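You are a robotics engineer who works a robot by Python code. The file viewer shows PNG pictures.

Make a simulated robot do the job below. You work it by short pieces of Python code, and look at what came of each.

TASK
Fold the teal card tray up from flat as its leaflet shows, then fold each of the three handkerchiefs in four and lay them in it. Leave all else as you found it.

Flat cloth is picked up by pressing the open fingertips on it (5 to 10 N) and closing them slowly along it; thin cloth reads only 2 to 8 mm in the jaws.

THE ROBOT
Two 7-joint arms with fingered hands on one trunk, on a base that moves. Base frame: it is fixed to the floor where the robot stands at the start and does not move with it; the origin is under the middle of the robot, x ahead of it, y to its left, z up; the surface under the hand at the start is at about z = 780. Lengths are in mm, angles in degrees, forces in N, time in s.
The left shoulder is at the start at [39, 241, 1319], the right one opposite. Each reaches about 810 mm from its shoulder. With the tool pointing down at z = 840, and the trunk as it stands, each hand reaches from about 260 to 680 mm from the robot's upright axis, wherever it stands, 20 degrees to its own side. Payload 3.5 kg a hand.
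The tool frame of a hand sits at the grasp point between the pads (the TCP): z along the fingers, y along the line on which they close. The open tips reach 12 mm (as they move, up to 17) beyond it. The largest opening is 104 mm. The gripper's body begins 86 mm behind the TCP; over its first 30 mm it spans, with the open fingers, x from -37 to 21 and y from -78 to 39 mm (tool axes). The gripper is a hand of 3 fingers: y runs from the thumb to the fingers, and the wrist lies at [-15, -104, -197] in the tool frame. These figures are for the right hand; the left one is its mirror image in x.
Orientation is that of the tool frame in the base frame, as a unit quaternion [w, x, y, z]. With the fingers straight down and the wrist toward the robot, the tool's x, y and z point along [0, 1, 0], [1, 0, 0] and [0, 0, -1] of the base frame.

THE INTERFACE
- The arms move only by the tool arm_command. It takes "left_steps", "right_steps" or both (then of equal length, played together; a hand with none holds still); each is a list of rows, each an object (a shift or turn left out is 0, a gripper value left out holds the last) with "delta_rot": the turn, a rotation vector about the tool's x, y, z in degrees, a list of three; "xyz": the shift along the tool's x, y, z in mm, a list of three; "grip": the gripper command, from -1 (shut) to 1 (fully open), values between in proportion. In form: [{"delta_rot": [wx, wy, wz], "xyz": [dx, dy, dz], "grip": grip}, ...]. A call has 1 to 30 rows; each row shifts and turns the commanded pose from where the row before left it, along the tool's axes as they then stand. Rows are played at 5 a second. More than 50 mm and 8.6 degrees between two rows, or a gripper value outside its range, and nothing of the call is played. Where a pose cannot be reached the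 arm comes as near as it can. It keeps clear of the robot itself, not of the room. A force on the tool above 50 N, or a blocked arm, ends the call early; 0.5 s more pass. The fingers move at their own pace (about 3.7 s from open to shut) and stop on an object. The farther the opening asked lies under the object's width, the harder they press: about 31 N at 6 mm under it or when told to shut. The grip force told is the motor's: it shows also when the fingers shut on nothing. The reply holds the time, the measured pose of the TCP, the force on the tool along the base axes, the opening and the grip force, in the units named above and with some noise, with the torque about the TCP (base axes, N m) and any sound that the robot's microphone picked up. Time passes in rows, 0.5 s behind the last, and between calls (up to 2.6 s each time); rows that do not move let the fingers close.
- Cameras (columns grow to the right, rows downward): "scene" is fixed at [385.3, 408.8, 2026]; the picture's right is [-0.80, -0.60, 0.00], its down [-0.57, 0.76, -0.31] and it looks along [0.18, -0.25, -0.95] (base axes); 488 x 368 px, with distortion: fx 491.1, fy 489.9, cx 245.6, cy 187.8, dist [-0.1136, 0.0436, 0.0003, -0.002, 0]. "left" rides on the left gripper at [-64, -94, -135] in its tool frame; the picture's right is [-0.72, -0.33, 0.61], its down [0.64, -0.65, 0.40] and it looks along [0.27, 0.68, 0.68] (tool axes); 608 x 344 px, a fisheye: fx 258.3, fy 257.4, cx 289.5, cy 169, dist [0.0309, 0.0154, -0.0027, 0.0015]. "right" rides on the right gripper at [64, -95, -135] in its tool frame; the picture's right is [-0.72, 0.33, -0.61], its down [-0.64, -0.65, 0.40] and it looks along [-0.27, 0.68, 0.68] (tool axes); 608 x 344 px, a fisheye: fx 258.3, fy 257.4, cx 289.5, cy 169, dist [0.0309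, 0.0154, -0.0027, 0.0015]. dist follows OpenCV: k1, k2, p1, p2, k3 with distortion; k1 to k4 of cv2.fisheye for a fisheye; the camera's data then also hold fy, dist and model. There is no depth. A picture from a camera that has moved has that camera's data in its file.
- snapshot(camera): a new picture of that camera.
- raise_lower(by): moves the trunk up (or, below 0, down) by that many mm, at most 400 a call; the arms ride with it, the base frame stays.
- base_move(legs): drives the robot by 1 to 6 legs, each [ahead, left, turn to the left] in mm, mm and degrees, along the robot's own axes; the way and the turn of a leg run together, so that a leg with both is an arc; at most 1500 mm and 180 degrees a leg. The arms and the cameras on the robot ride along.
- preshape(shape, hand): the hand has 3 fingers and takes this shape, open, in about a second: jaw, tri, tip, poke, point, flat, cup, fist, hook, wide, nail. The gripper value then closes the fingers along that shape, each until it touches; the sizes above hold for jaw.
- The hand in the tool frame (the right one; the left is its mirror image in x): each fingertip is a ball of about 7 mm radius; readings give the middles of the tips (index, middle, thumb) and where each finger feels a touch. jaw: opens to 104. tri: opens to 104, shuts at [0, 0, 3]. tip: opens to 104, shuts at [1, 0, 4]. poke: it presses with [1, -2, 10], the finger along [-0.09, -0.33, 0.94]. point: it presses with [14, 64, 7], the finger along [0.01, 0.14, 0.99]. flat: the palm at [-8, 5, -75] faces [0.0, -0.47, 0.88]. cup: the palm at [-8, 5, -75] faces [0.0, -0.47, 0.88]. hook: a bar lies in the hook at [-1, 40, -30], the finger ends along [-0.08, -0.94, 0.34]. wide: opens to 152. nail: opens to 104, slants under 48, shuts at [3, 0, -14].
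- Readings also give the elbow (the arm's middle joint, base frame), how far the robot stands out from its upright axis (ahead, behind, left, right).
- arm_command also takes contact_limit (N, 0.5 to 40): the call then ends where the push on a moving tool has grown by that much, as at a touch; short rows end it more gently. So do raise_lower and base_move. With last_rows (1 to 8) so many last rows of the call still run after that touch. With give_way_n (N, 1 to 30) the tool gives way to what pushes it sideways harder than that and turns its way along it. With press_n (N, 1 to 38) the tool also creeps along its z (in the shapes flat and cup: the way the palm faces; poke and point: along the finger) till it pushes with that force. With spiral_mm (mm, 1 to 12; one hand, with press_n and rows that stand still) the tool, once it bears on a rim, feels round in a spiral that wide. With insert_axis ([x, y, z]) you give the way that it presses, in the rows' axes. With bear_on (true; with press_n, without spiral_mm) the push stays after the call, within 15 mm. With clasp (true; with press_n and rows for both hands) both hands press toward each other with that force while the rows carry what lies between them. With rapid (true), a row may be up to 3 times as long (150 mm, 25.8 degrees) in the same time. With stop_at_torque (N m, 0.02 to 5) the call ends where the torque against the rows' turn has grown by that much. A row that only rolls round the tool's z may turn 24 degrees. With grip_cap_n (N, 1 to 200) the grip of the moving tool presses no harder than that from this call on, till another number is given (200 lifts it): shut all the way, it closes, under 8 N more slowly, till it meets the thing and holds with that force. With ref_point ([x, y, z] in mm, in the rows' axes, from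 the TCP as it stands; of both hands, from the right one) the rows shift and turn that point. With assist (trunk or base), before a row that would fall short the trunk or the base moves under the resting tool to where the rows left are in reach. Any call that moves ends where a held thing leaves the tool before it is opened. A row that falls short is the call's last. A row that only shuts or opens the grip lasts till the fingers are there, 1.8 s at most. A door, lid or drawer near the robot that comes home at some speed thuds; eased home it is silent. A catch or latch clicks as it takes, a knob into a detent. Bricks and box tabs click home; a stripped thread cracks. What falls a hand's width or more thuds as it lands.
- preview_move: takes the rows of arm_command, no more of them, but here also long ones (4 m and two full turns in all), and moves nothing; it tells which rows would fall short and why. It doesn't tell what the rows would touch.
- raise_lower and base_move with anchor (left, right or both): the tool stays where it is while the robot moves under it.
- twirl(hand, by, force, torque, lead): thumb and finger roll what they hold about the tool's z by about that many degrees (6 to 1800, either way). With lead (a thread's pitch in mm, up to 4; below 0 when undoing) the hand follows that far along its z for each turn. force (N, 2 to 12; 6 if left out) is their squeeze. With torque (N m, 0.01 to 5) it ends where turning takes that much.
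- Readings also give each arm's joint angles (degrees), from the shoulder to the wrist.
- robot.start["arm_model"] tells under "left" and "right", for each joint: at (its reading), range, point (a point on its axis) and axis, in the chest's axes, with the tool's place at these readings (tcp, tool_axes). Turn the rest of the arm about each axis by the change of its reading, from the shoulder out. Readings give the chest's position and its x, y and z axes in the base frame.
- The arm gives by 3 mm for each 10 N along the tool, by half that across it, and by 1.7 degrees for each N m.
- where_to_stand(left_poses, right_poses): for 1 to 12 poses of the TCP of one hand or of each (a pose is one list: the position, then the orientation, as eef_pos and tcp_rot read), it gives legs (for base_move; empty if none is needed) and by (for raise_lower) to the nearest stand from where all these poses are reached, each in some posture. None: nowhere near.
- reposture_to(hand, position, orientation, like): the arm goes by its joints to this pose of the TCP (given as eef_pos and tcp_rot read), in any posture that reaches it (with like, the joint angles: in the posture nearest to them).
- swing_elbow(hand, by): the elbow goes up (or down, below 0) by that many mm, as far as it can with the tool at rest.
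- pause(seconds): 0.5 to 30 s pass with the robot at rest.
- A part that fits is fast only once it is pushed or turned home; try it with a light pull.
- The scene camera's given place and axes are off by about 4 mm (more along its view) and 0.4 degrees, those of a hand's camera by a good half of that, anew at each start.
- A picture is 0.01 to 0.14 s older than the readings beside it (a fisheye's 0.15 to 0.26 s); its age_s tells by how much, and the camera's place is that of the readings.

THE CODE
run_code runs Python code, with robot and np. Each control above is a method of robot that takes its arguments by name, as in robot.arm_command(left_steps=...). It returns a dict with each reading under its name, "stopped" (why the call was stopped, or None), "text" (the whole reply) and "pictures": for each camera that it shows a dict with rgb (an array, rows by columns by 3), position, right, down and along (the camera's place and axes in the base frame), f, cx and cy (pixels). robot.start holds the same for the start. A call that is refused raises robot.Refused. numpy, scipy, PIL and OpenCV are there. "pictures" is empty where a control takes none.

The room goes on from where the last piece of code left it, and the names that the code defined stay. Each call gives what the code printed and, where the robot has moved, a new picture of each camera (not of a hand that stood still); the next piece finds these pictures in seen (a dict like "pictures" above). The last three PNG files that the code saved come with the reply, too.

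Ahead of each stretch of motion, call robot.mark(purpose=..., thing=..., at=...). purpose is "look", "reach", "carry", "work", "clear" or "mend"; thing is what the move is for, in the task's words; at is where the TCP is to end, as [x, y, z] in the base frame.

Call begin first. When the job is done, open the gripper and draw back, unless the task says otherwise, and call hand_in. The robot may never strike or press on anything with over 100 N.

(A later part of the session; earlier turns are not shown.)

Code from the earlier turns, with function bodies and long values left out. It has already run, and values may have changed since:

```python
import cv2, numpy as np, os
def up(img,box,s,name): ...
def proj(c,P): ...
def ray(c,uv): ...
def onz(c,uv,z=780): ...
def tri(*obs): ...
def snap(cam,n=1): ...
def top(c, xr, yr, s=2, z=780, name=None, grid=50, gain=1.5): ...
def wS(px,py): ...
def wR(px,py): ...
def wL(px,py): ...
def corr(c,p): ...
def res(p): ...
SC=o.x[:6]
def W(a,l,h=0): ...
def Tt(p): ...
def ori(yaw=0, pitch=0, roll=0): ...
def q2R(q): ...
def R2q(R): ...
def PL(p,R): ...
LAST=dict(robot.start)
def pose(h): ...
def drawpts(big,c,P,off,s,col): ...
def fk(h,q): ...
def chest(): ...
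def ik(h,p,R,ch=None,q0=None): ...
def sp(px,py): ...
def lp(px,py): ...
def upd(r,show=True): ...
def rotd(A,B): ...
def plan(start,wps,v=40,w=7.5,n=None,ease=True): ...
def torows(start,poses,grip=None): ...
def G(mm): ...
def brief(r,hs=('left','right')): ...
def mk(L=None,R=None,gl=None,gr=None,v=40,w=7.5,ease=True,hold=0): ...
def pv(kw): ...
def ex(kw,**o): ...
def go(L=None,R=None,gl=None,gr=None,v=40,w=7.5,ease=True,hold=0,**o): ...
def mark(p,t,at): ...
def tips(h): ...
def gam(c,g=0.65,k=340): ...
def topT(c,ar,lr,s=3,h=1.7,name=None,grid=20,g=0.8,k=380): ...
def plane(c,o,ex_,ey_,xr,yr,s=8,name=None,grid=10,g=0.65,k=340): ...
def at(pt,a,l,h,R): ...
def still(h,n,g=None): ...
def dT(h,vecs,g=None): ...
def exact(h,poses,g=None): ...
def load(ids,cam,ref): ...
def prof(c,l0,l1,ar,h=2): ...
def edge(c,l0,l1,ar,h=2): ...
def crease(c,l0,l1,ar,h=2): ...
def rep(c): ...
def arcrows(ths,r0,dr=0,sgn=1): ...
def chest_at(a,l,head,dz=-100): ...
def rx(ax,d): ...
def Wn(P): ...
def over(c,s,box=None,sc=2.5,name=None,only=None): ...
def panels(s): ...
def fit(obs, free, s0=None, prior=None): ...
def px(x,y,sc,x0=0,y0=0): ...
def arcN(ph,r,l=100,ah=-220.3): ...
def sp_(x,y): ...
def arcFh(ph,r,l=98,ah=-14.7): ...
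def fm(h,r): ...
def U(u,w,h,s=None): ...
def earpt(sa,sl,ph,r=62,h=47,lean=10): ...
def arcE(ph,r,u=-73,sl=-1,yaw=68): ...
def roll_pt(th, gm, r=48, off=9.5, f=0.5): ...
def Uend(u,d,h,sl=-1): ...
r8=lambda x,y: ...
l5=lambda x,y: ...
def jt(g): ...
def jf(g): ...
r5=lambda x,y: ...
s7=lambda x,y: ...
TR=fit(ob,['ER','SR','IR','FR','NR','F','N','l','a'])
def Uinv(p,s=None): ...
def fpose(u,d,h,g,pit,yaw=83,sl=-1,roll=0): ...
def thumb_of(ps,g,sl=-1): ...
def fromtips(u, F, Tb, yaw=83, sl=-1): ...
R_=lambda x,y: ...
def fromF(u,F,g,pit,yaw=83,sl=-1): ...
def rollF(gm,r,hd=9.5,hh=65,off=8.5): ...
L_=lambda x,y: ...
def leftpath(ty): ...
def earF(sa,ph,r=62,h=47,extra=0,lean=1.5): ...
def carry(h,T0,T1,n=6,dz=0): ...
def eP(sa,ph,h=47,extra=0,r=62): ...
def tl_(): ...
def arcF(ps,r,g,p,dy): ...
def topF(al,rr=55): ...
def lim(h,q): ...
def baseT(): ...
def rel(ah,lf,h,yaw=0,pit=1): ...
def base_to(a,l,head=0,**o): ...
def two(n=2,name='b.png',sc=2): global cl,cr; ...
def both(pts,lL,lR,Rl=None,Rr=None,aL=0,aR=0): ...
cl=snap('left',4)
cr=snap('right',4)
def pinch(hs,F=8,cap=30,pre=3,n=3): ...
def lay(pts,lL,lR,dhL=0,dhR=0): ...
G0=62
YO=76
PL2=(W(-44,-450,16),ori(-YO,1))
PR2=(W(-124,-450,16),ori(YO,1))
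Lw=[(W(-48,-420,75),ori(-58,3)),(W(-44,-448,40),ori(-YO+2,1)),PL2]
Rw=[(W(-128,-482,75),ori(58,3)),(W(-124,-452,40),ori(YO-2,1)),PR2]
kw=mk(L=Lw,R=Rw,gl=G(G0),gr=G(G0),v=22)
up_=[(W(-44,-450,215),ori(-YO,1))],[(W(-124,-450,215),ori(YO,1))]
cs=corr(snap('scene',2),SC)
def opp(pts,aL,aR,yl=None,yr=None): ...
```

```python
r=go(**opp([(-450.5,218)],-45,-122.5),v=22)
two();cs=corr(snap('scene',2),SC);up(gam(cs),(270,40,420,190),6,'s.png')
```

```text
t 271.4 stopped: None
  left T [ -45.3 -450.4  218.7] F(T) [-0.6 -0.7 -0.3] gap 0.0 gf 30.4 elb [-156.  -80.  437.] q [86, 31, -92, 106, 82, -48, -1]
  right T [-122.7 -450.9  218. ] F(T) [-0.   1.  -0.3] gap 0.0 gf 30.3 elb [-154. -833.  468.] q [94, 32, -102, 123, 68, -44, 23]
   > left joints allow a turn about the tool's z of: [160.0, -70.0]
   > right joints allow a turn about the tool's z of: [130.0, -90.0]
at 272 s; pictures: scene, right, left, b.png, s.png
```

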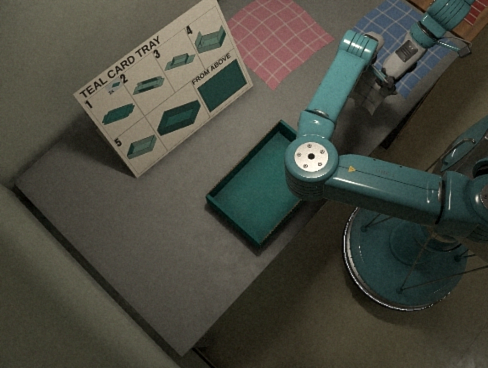

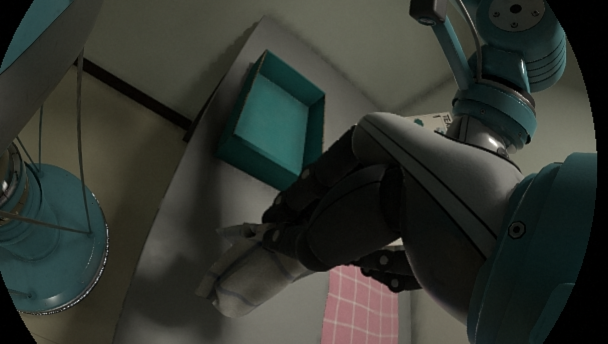

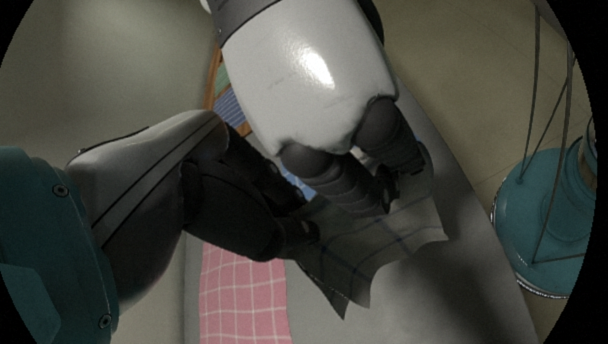

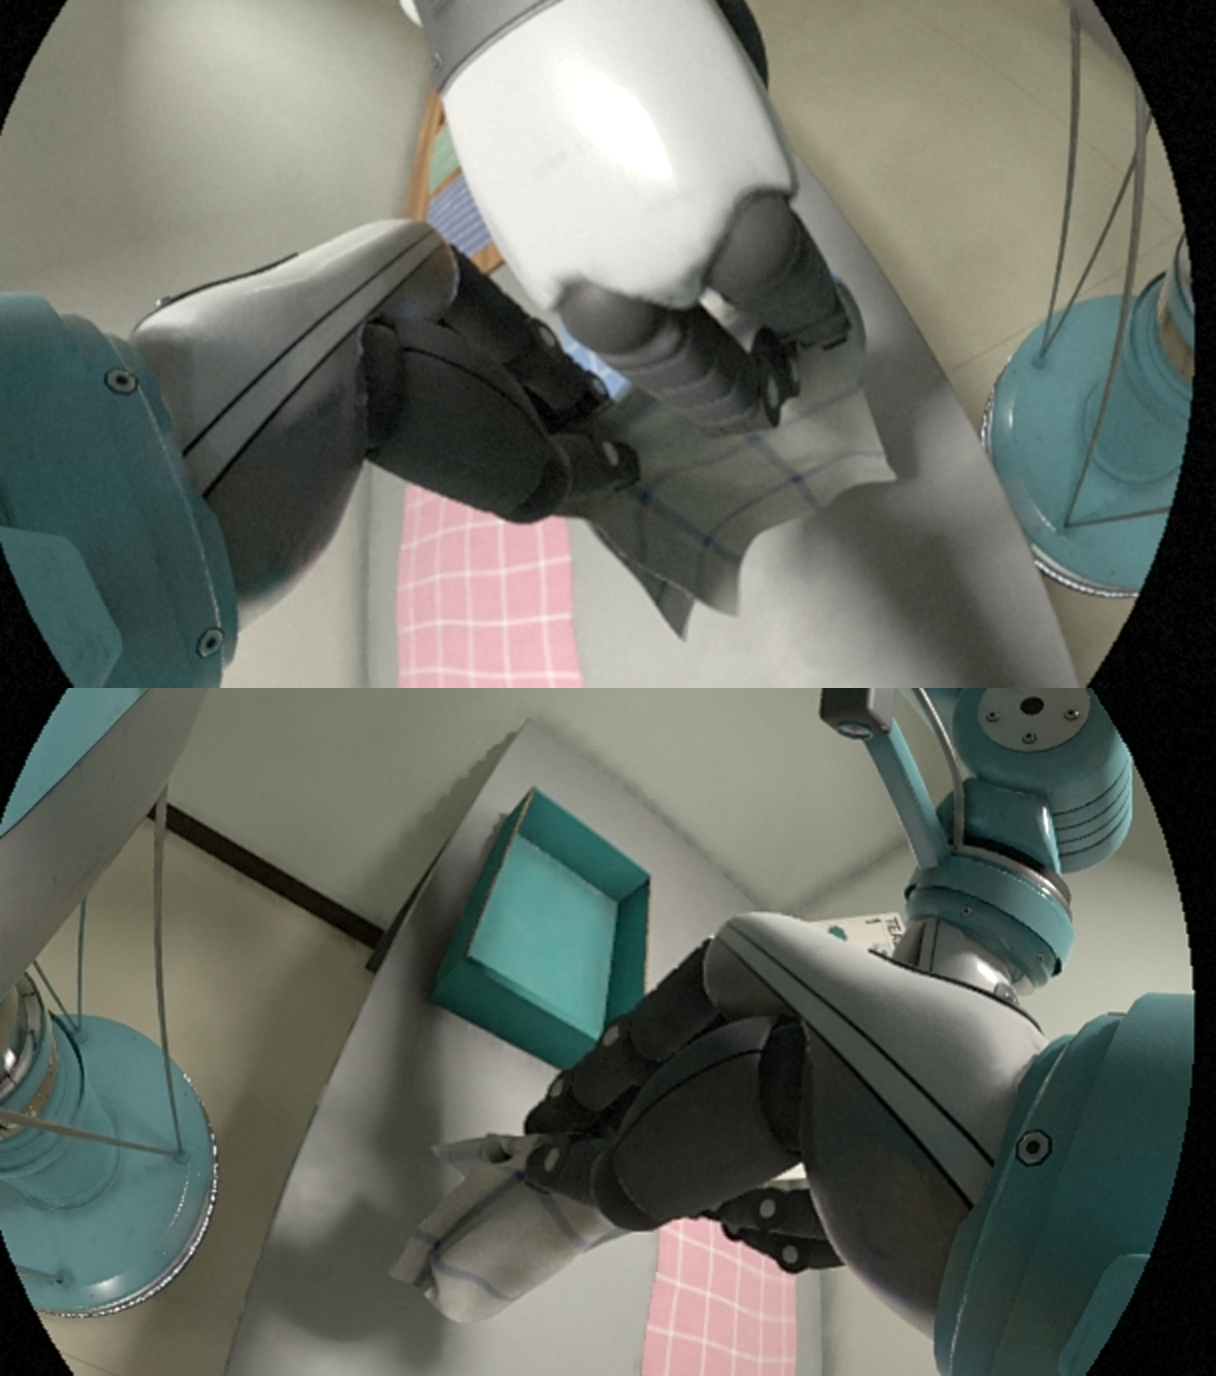

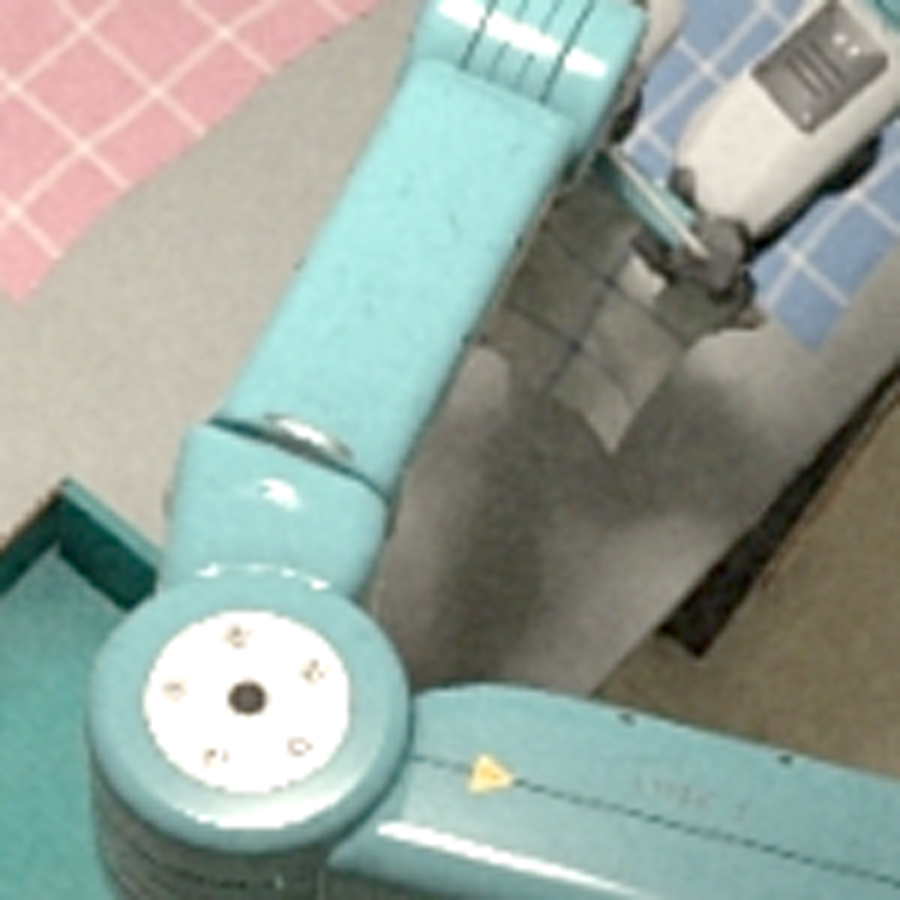

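```python
def tri2(*obs):
    A=np.zeros((3,3));b=np.zeros(3)
    for c,uv in obs:
        d=ray(c,uv);M=np.eye(3)-np.outer(d,d);A+=M;b+=M@c['position']
    x=np.linalg.solve(A,b);return Tt(x).round(1),[round(float(np.linalg.norm(np.cross(x-c['position'],ray(c,uv)))),1) for c,uv in obs]
BL=lambda x,y:(cl,px(x,y,2));BR=lambda x,y:(cr,px(x,y-688,2))
print(tri2(BL(893,478),(cs,px(612,452,6,270,40)),BR(432,1147)))
print(tri2(BR(390,1275),(cs,px(762,322,6,270,40))))
for uv in [(738,612),(684,640)]:
    c,u=BL(*uv);d=ray(c,u);print([Tt(c['position']+d*s).round() for s in(220,250,280)])
print(Tt(cl['position']),Tt(cr['position']))
```

```text
(array([-126.1, -428.4,   97.5]), [1.0, 2.1, 1.2])
(array([-140.2, -504.2,  131.2]), [1.7, 1.7])
[array([ -53., -390.,  148.]), array([ -42., -392.,  120.]), array([ -31., -394.,   93.])]
[array([ -31., -384.,  158.]), array([ -17., -385.,  131.]), array([  -4., -387.,  104.])]
[-132.88219096 -372.11956859  352.4       ] [-207.50664818 -529.30557428  353.2       ]
at 272 s; pictures: none, as the robot has not moved
```

```python
mark('carry','white handkerchief',W(*U(-46,5,22)))
r=go(**opp([(-450.5,143)],-30,-107.5),v=22)
a0,l0,h0=baseT()
r=base_to(a0+8,l0+246,0)
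def inTray(pts,uL,uR,yo=76):
    return dict(L=[(W(*U(uL,w,h)),ori(TR['yaw']-yo,1+p)) for w,h,p in pts],R=[(W(*U(uR,w,h)),ori(TR['yaw']+yo,1-p)) for w,h,p in pts])
print(Uinv(Tt(pose('left')[0])),Uinv(Tt(pose('right')[0])))
wp=inTray([(-45,103,0),(-12,58,0),(8,24,0)],32,-45.5,74)
kw=mk(**wp,v=14);pv(kw)
two();cs=corr(snap('scene',2),SC);up(gam(cs),(190,90,360,260),6,'s.png')
```

```text
t 273.5 stopped: None
  left T [ -29.8 -451.   142.4] F(T) [-0.4 -0.1 -0.4] gap 0.0 gf 30.6 elb [-157.  -96.  400.] q [79, 28, -96, 97, 80, -41, -8]
  right T [-107.3 -450.   142.1] F(T) [-0.3  0.6  0.2] gap 0.0 gf 29.9 elb [-154. -823.  425.] q [86, 30, -108, 115, 60, -37, 20]
   > left joints allow a turn about the tool's z of: [140.0, -70.0]
   > right joints allow a turn about the tool's z of: [140.0, -10.0]
t 275.6 stopped: None
  left T [ -21.9 -205.6  142.4] F(T) [-0.7 -0.3 -0.2] gap 0.0 gf 29.9 elb [-150.  148.  401.] q [80, 28, -96, 97, 80, -41, -8]
  right T [ -99.4 -205.3  142.5] F(T) [-0.1  0.7 -0.2] gap 0.0 gf 30.3 elb [-145. -577.  426.] q [86, 30, -108, 114, 61, -36, 19]
base [-4.697e+02 -2.134e+02  4.000e-01] [490.0, 240.0, 420.0, 430.0]
[ 19.14111461 -89.84315001 142.4       ] [-58.10063363 -83.50656354 142.5       ]
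preview 13 rows: every row is in reach
left fingertips at the last pose, as now bent (base frame): [[598.0, 61.0, 801.0], [614.0, 69.0, 802.0], [600.0, 76.0, 802.0]]
right fingertips at the last pose, as now bent (base frame): [[520.0, 68.0, 802.0], [537.0, 65.0, 801.0], [524.0, 55.0, 802.0]]
at 276 s; pictures: scene, right, left, b.png, s.png
```

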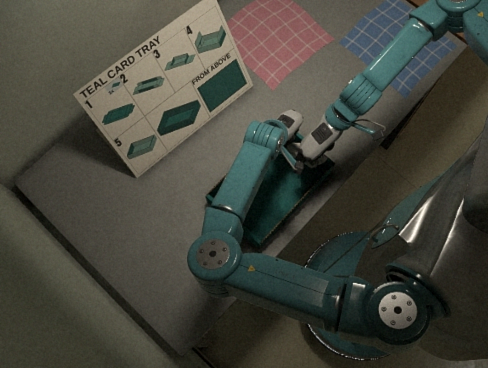

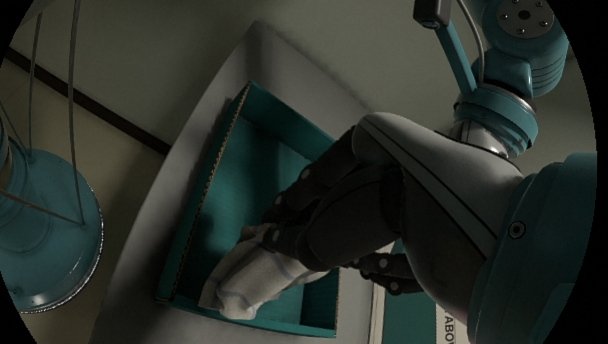

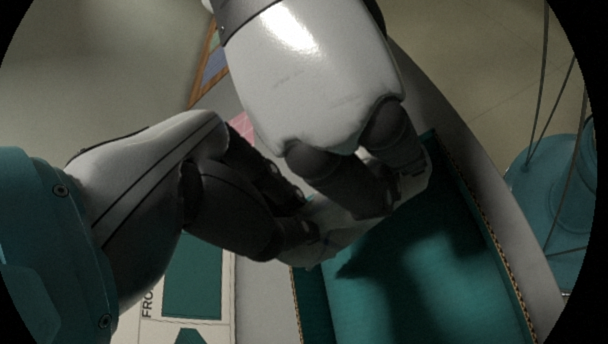

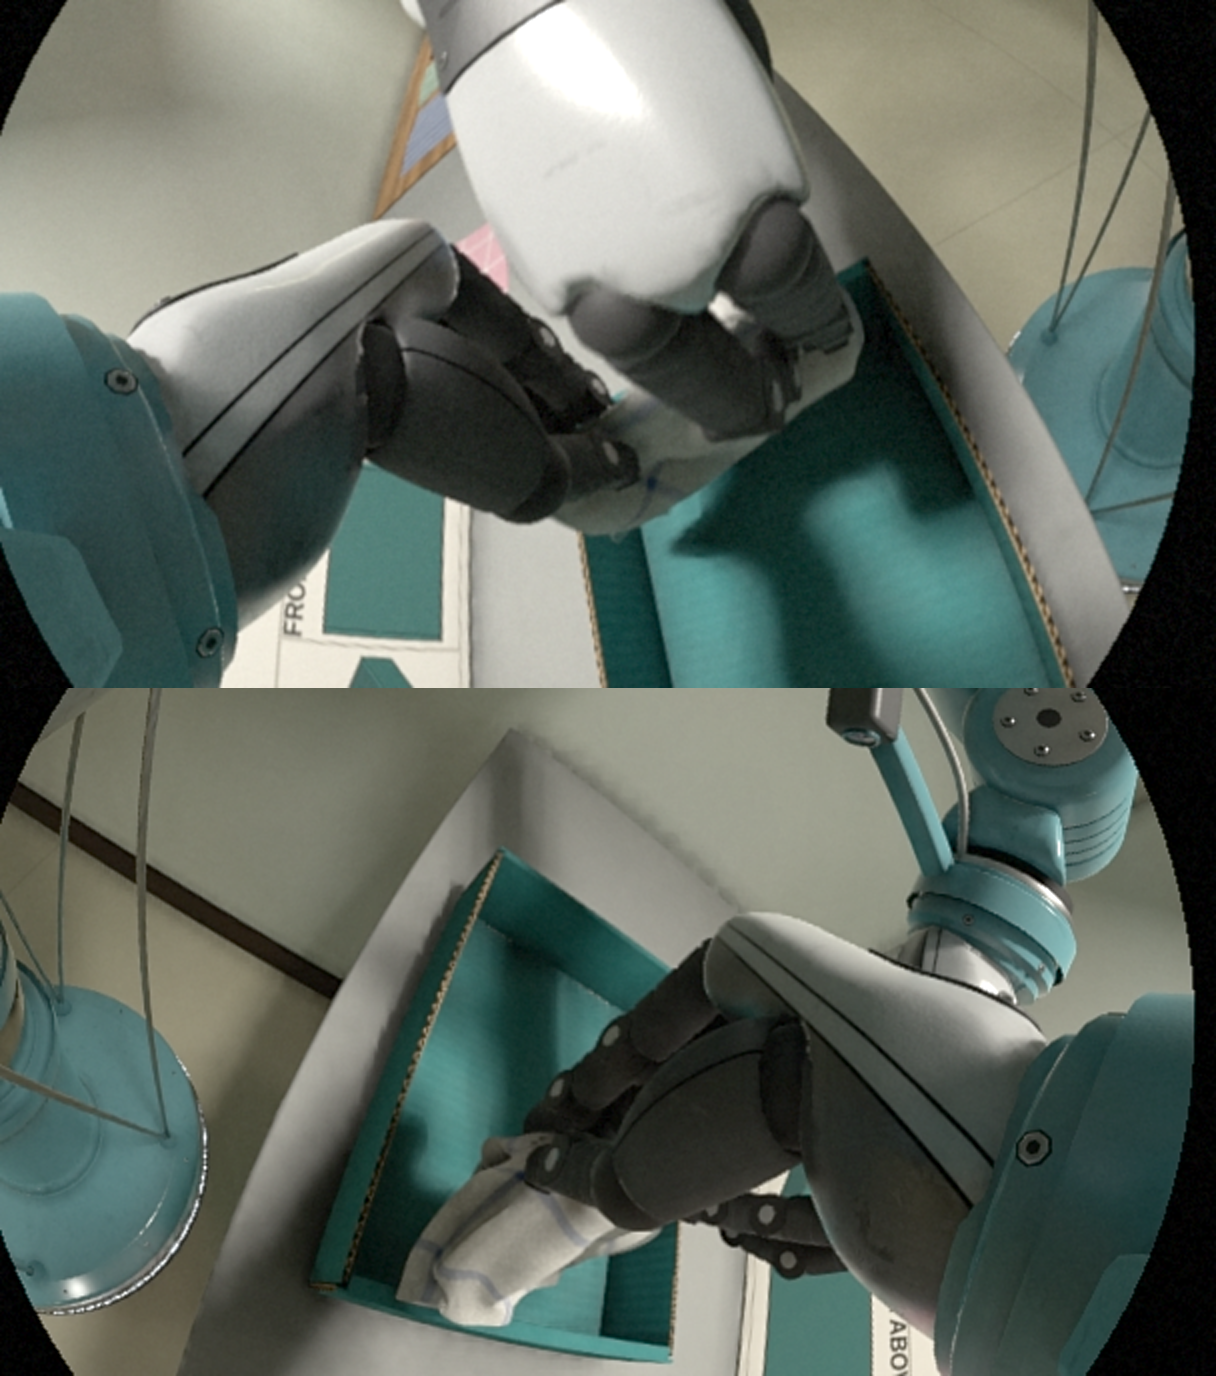

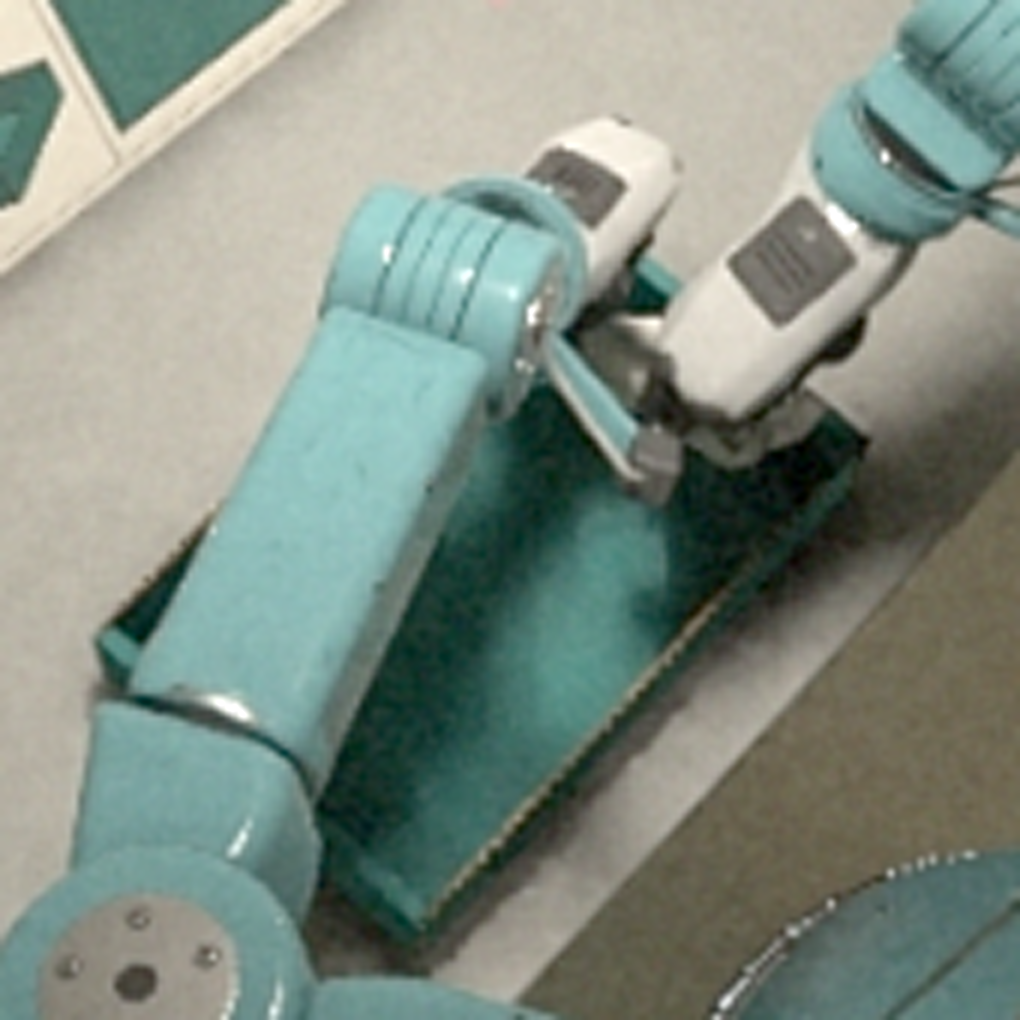

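```python
r=ex(kw)
two();cs=corr(snap('scene',2),SC);up(gam(cs),(190,90,360,260),6,'s.png')
```

```text
t 279.8 stopped: None
  left T [ -16.9 -108.    24.8] F(T) [-0.5 -0.6  0.7] gap 0.0 gf 30.2 elb [-194.  190.  354.] q [67, 37, -99, 88, 83, -28, -24]
  right T [ -93.8 -112.8   24.6] F(T) [1.2 0.8 0.9] gap 0.0 gf 29.8 elb [-143. -467.  346.] q [71, 8, -111, 85, 56, -28, 15]
   > left joints allow a turn about the tool's z of: [0.0, 0.0]
   > right joints allow a turn about the tool's z of: [100.0, 0.0]
at 280 s; pictures: scene, right, left, b.png, s.png
```

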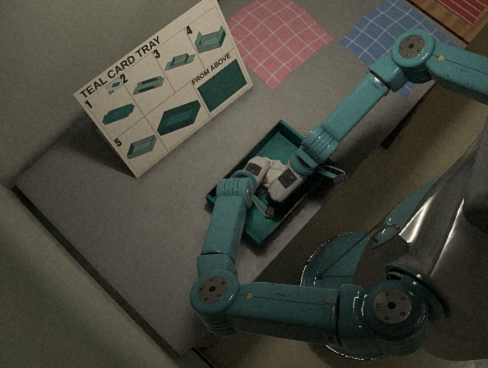

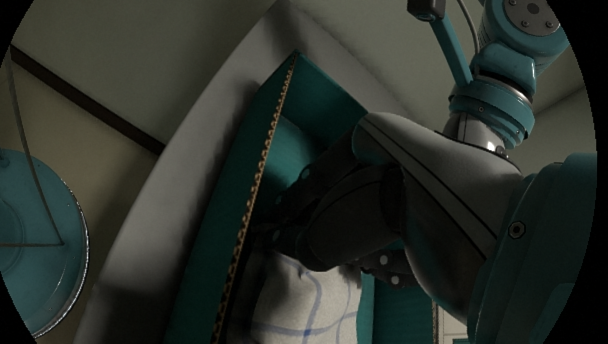

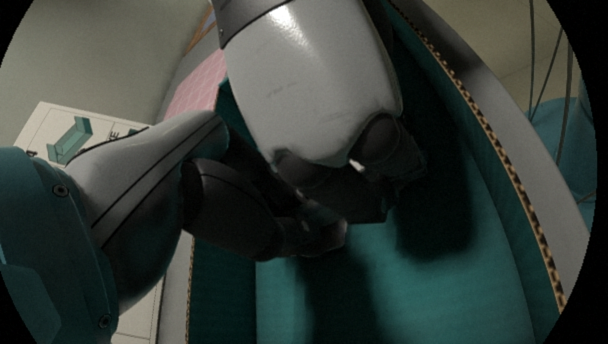

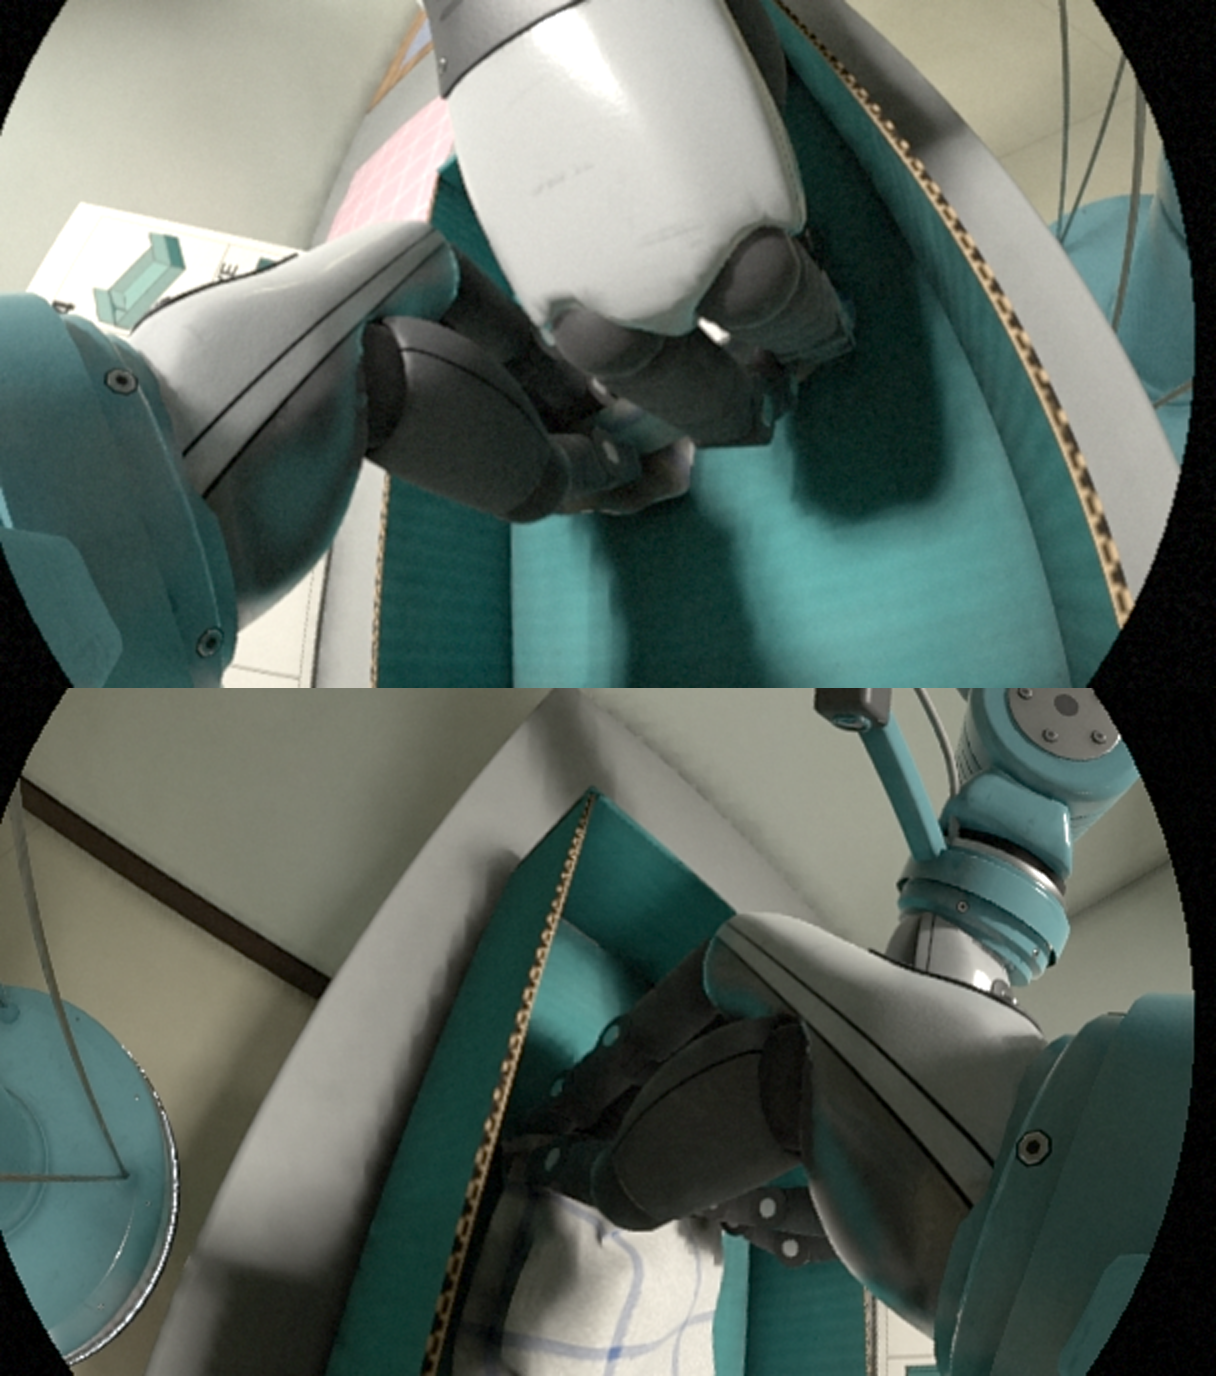

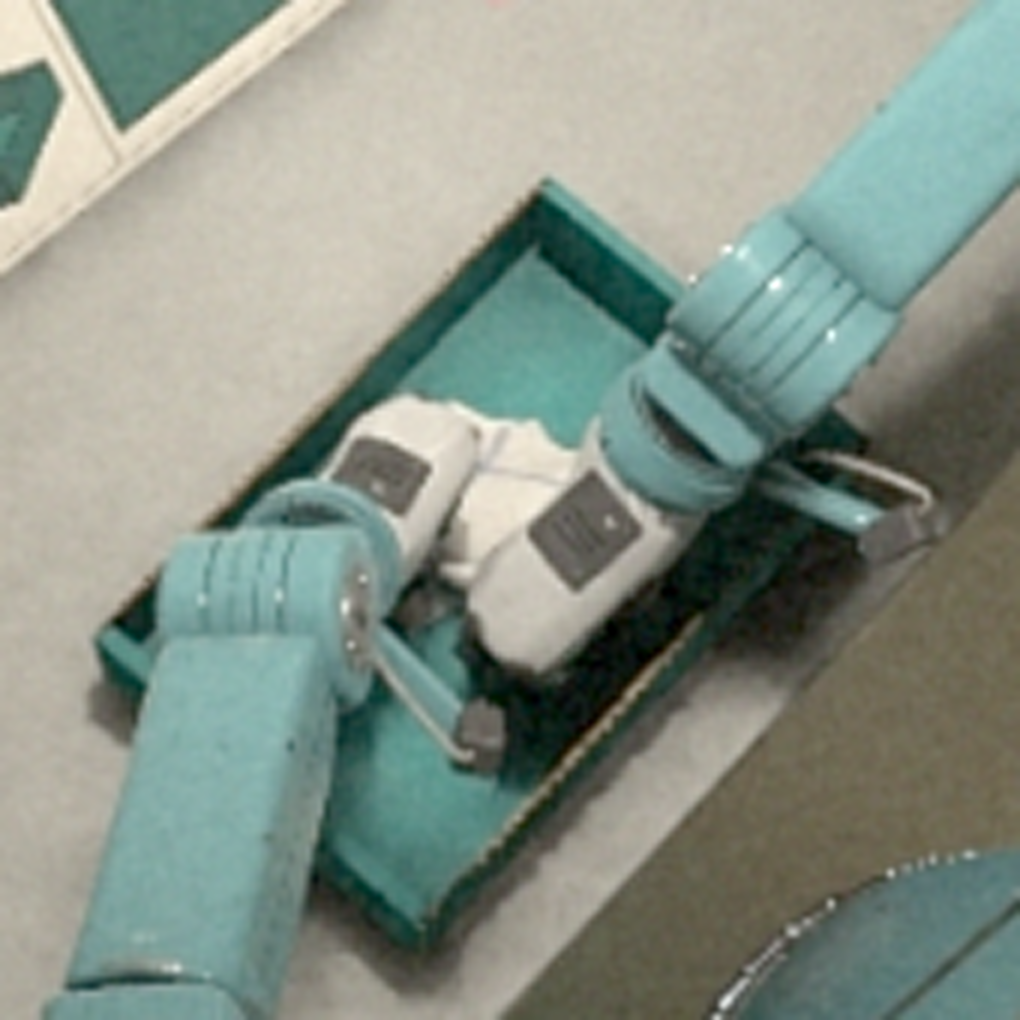

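```python
cs=corr(snap('scene',10),SC);cl=snap('left',8);cr=snap('right',8)
topT(cs,(-160,70),(-290,50),3.5,10,'s.png',50,0.8,330)
up(gam(cl,0.55,520),(250,150,450,290),5,'l.png');up(gam(cr,0.55,480),(200,180,420,344),5,'r.png')
```

```text
at 280 s; pictures: s.png, l.png, r.png
```

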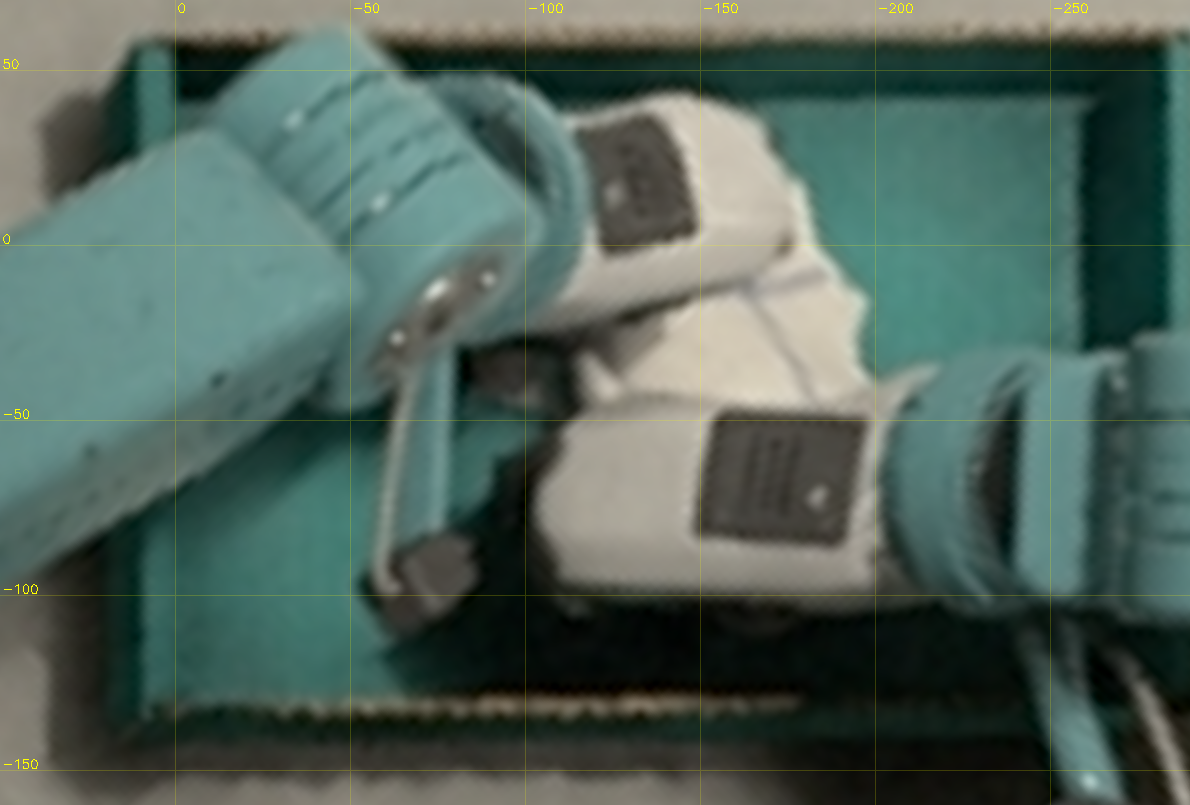

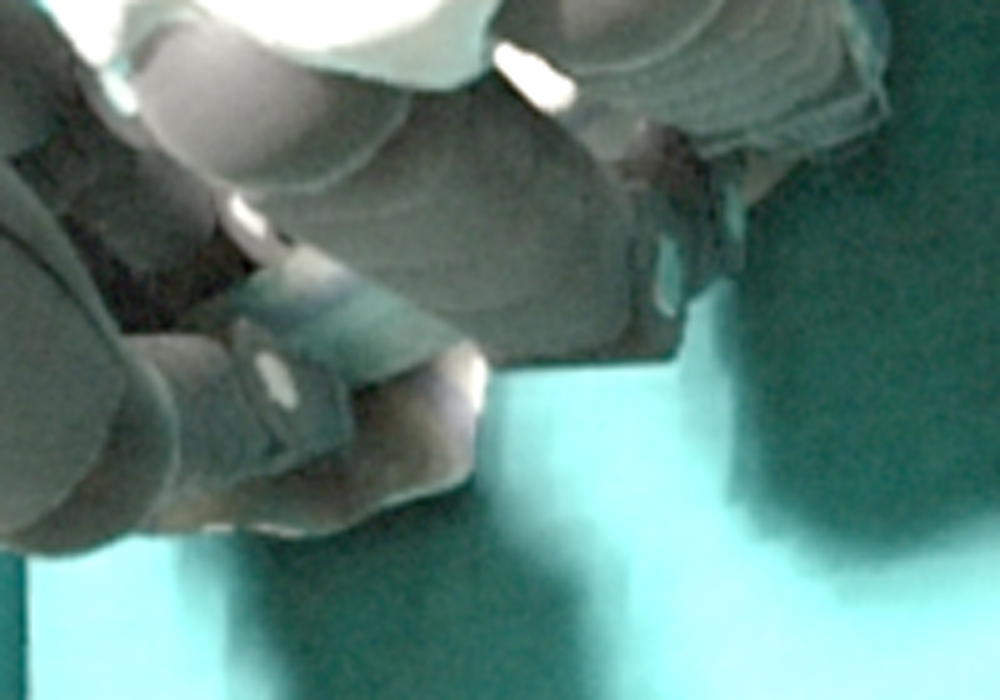

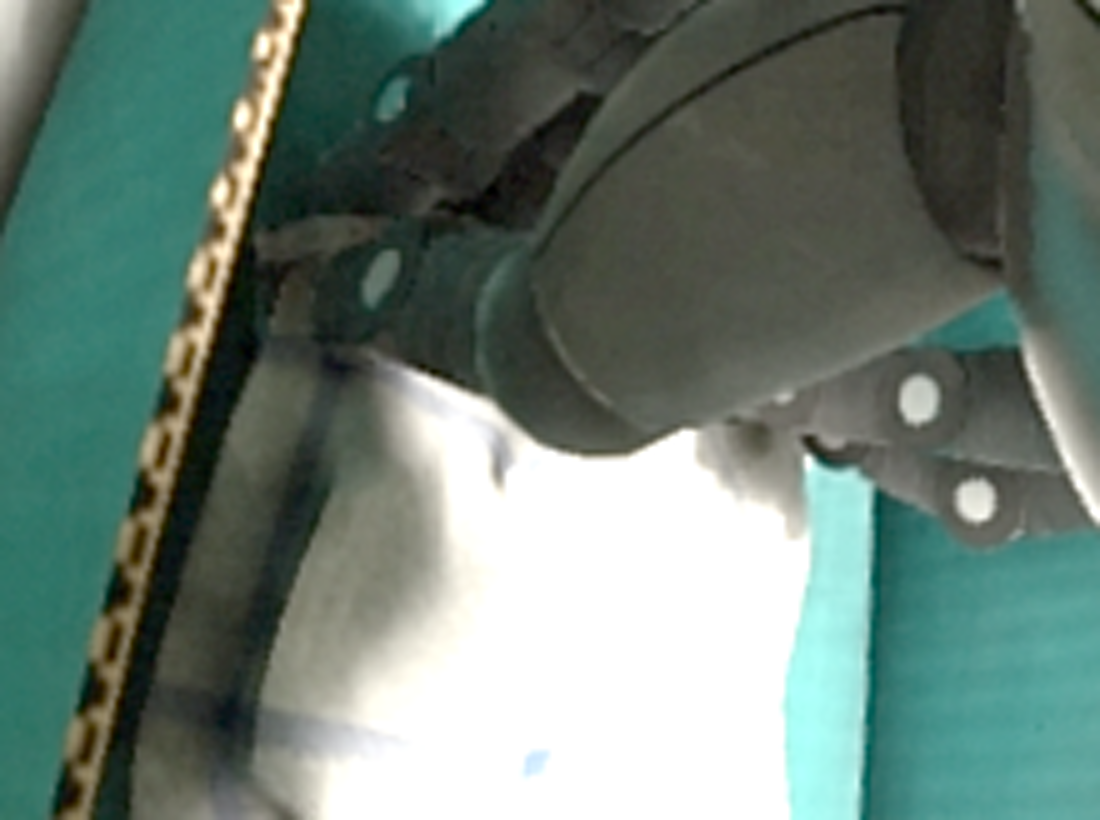

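```python
TR.update(a=-50,l=-124,yaw=0)
wp=dict(L=[(W(-16,-85,30),ori(-70,1)),(W(-16,-62,25),ori(-70,1))],R=[(W(-95,-88,30),ori(78,1)),(W(-95,-65,25),ori(78,1))])
kw=mk(**wp,v=10);r=pv(kw)
if 'every row is in reach' in r['text']:
    mark('carry','white handkerchief',wp['R'][-1][0]);r=ex(kw)
cs=corr(snap('scene',6),SC);cl=snap('left',4);cr=snap('right',4)
topT(cs,(-160,70),(-290,50),3.5,10,'s.png',50,0.8,330)
up(gam(cl,0.55,520),(250,150,450,290),5,'l.png');up(gam(cr,0.6,400),(200,180,420,344),5,'r.png')
```

```text
preview 6 rows: every row is in reach
left fingertips at the last pose, as now bent (base frame): [[604.0, 107.0, 801.0], [620.0, 115.0, 802.0], [606.0, 122.0, 802.0]]
right fingertips at the last pose, as now bent (base frame): [[524.0, 116.0, 802.0], [541.0, 113.0, 801.0], [528.0, 102.0, 802.0]]
t 281.4 stopped: None
  left T [-15.8 -61.9  25.2] F(T) [-1.6 -1.4  0.3] gap 0.0 gf 30.0 elb [-213.  217.  357.] q [65, 43, -97, 88, 91, -28, -37]
  right T [-94.9 -65.6  24.9] F(T) [1.6 0.7 0.4] gap 0.0 gf 30.4 elb [-147. -423.  341.] q [70, 0, -110, 76, 59, -29, 14]
   > left joints allow a turn about the tool's z of: [140.0, 0.0]
   > right joints allow a turn about the tool's z of: [80.0, 0.0]
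at 281 s; pictures: scene, right, left, s.png, l.png, r.png
```

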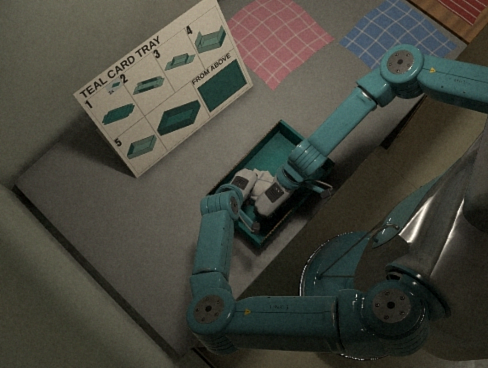

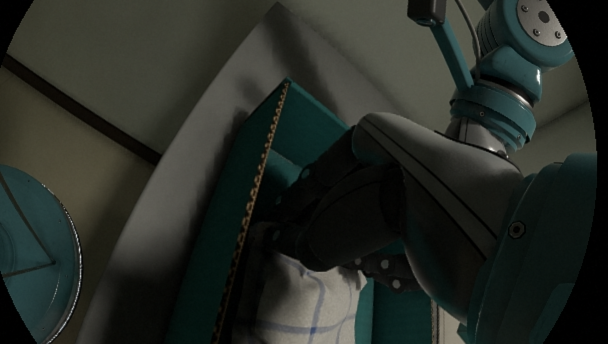

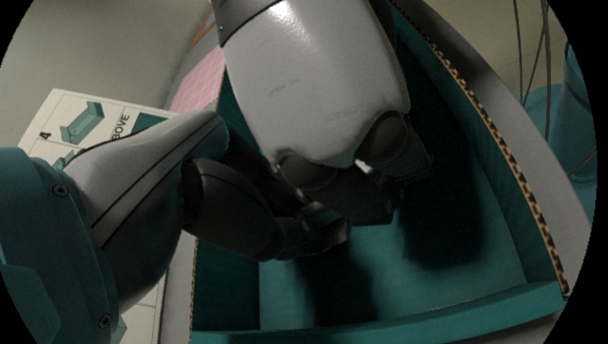

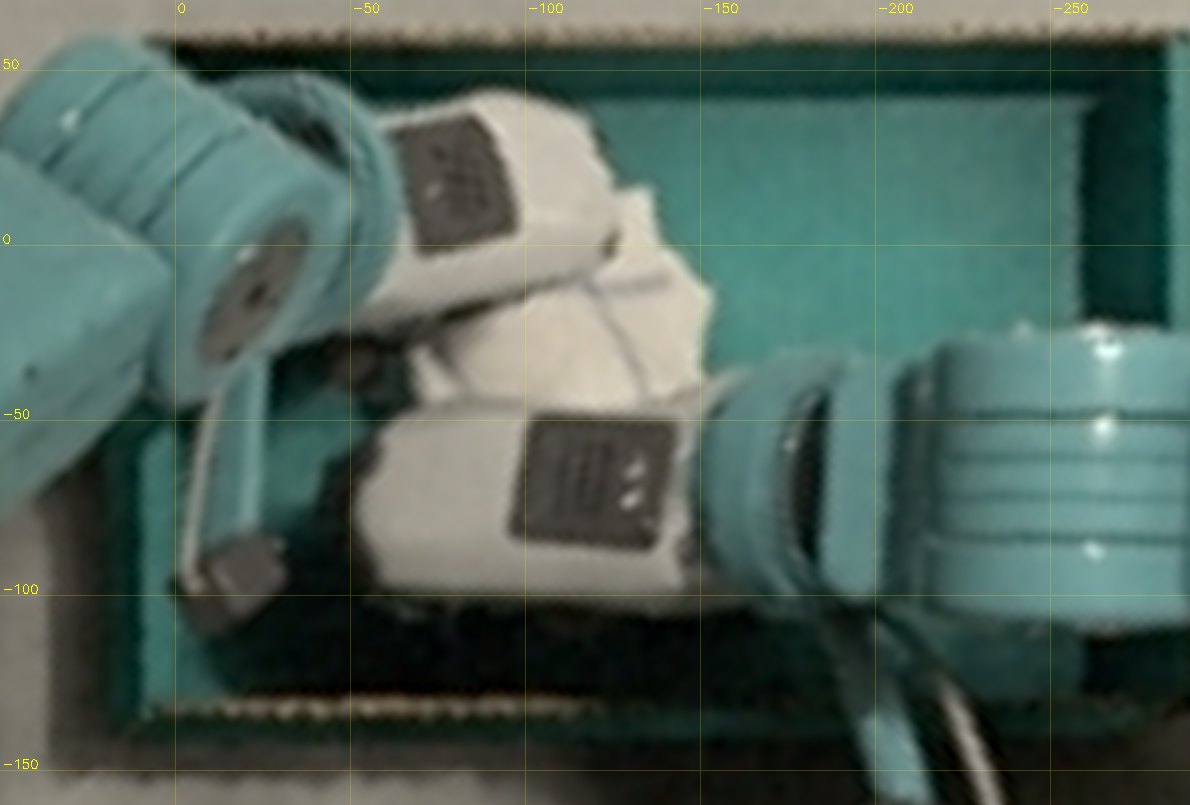

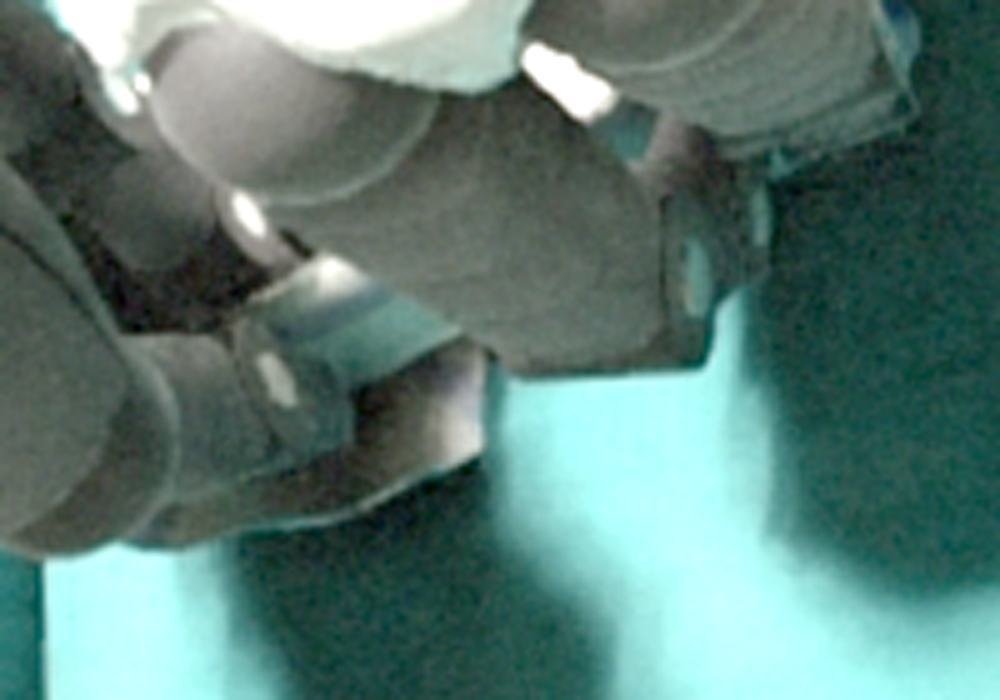

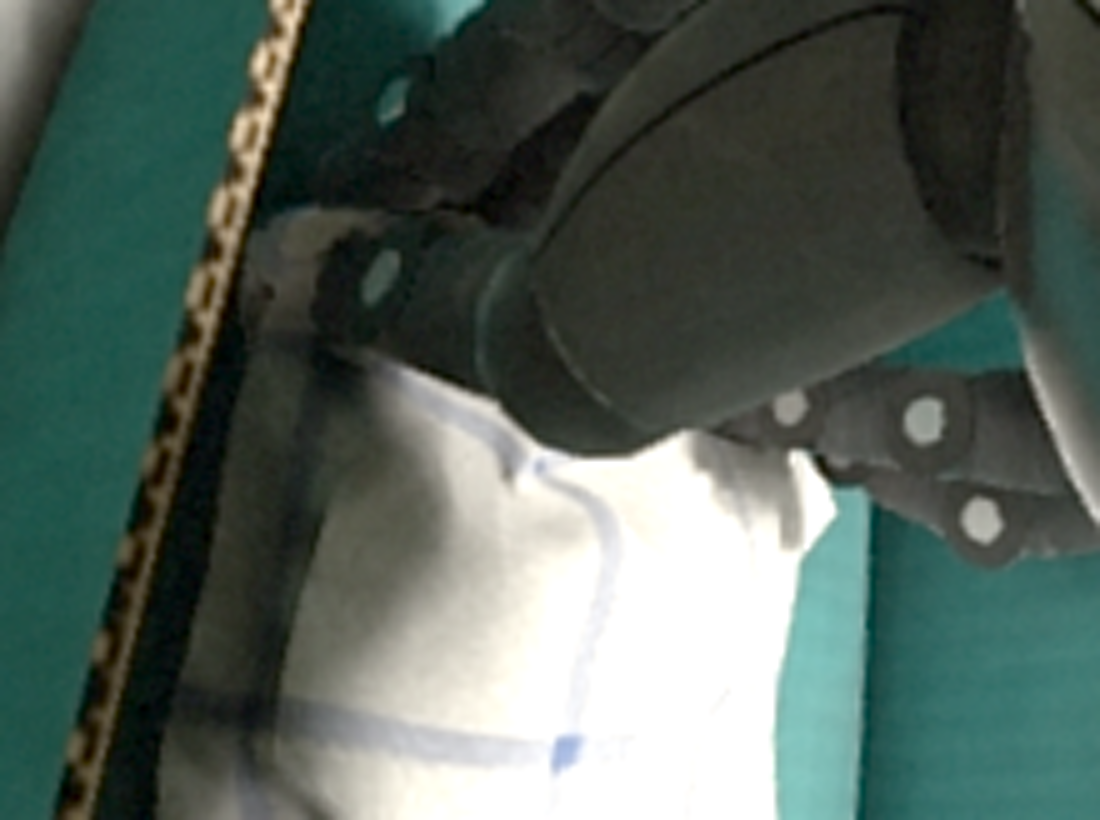

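```python
mark('clear','white handkerchief',W(-20,-322,110))
r=ex({h+'_steps':[dict(xyz=[0,0,0],grip=G(38))] for h in('left','right')})
Lw=[(W(-16,-58,55),ori(-70,1)),(W(-14,-55,100),ori(-62,1)),(W(-14,-70,120),ori(-30,1)),(W(-17,-96,112),ori(0,1))]
Rw=[(W(-95,-61,55),ori(78,1)),(W(-95,-75,100),ori(72,1)),(W(-62,-215,120),ori(38,1)),(W(-17,-322,112),ori(0,1))]
kw=mk(L=Lw,R=Rw,gl=G(56),gr=G(56),v=30);r=pv(kw);r=ex(kw)
cs=corr(snap('scene',8),SC);cl=snap('left',4);cr=snap('right',4)
topT(cs,(-160,70),(-290,50),3.5,8,'s.png',50,0.8,330);two(4)
```

```text
t 282.6 stopped: None
  left T [-15.4 -62.   25. ] F(T) [ 0.1 -0.4 -0.1] gap 39.0 gf 0.0 elb [-213.  217.  357.] q [65, 43, -97, 88, 91, -28, -36]
  right T [-95.1 -65.7  24.7] F(T) [-0.1  0.7 -0.4] gap 39.6 gf 0.0 elb [-147. -423.  340.] q [70, 0, -110, 76, 59, -29, 14]
   > left_mean force: [-0.49, -0.59, 0.07]
   > right_mean force: [0.45, 0.62, -0.02]
   > left joints allow a turn about the tool's z of: [140.0, 0.0]
   > right joints allow a turn about the tool's z of: [80.0, 0.0]
preview 14 rows: every row is in reach
left fingertips at the last pose, as now bent (base frame): [[629.0, 68.0, 889.0], [631.0, 85.0, 889.0], [577.0, 80.0, 889.0]]
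right fingertips at the last pose, as now bent (base frame): [[605.0, -146.0, 889.0], [604.0, -163.0, 889.0], [551.0, -145.0, 889.0]]
t 285.8 stopped: None
  left T [-17.3 -95.4 112.2] F(T) [-0.2 -0.3  0.2] gap 55.2 gf 0.0 elb [-207.  188.  329.] q [59, 37, -84, 116, 20, -81, 81]
  right T [ -18.6 -322.6  112. ] F(T) [-0.7  1.3 -0.1] gap 54.5 gf 0.1 elb [-191. -607.  346.] q [64, 37, -90, 116, 22, -81, 87]
   > left joints allow a turn about the tool's z of: [230.0, -100.0]
   > right joints allow a turn about the tool's z of: [100.0, -60.0]
at 286 s; pictures: scene, right, left, s.png, b.png
```

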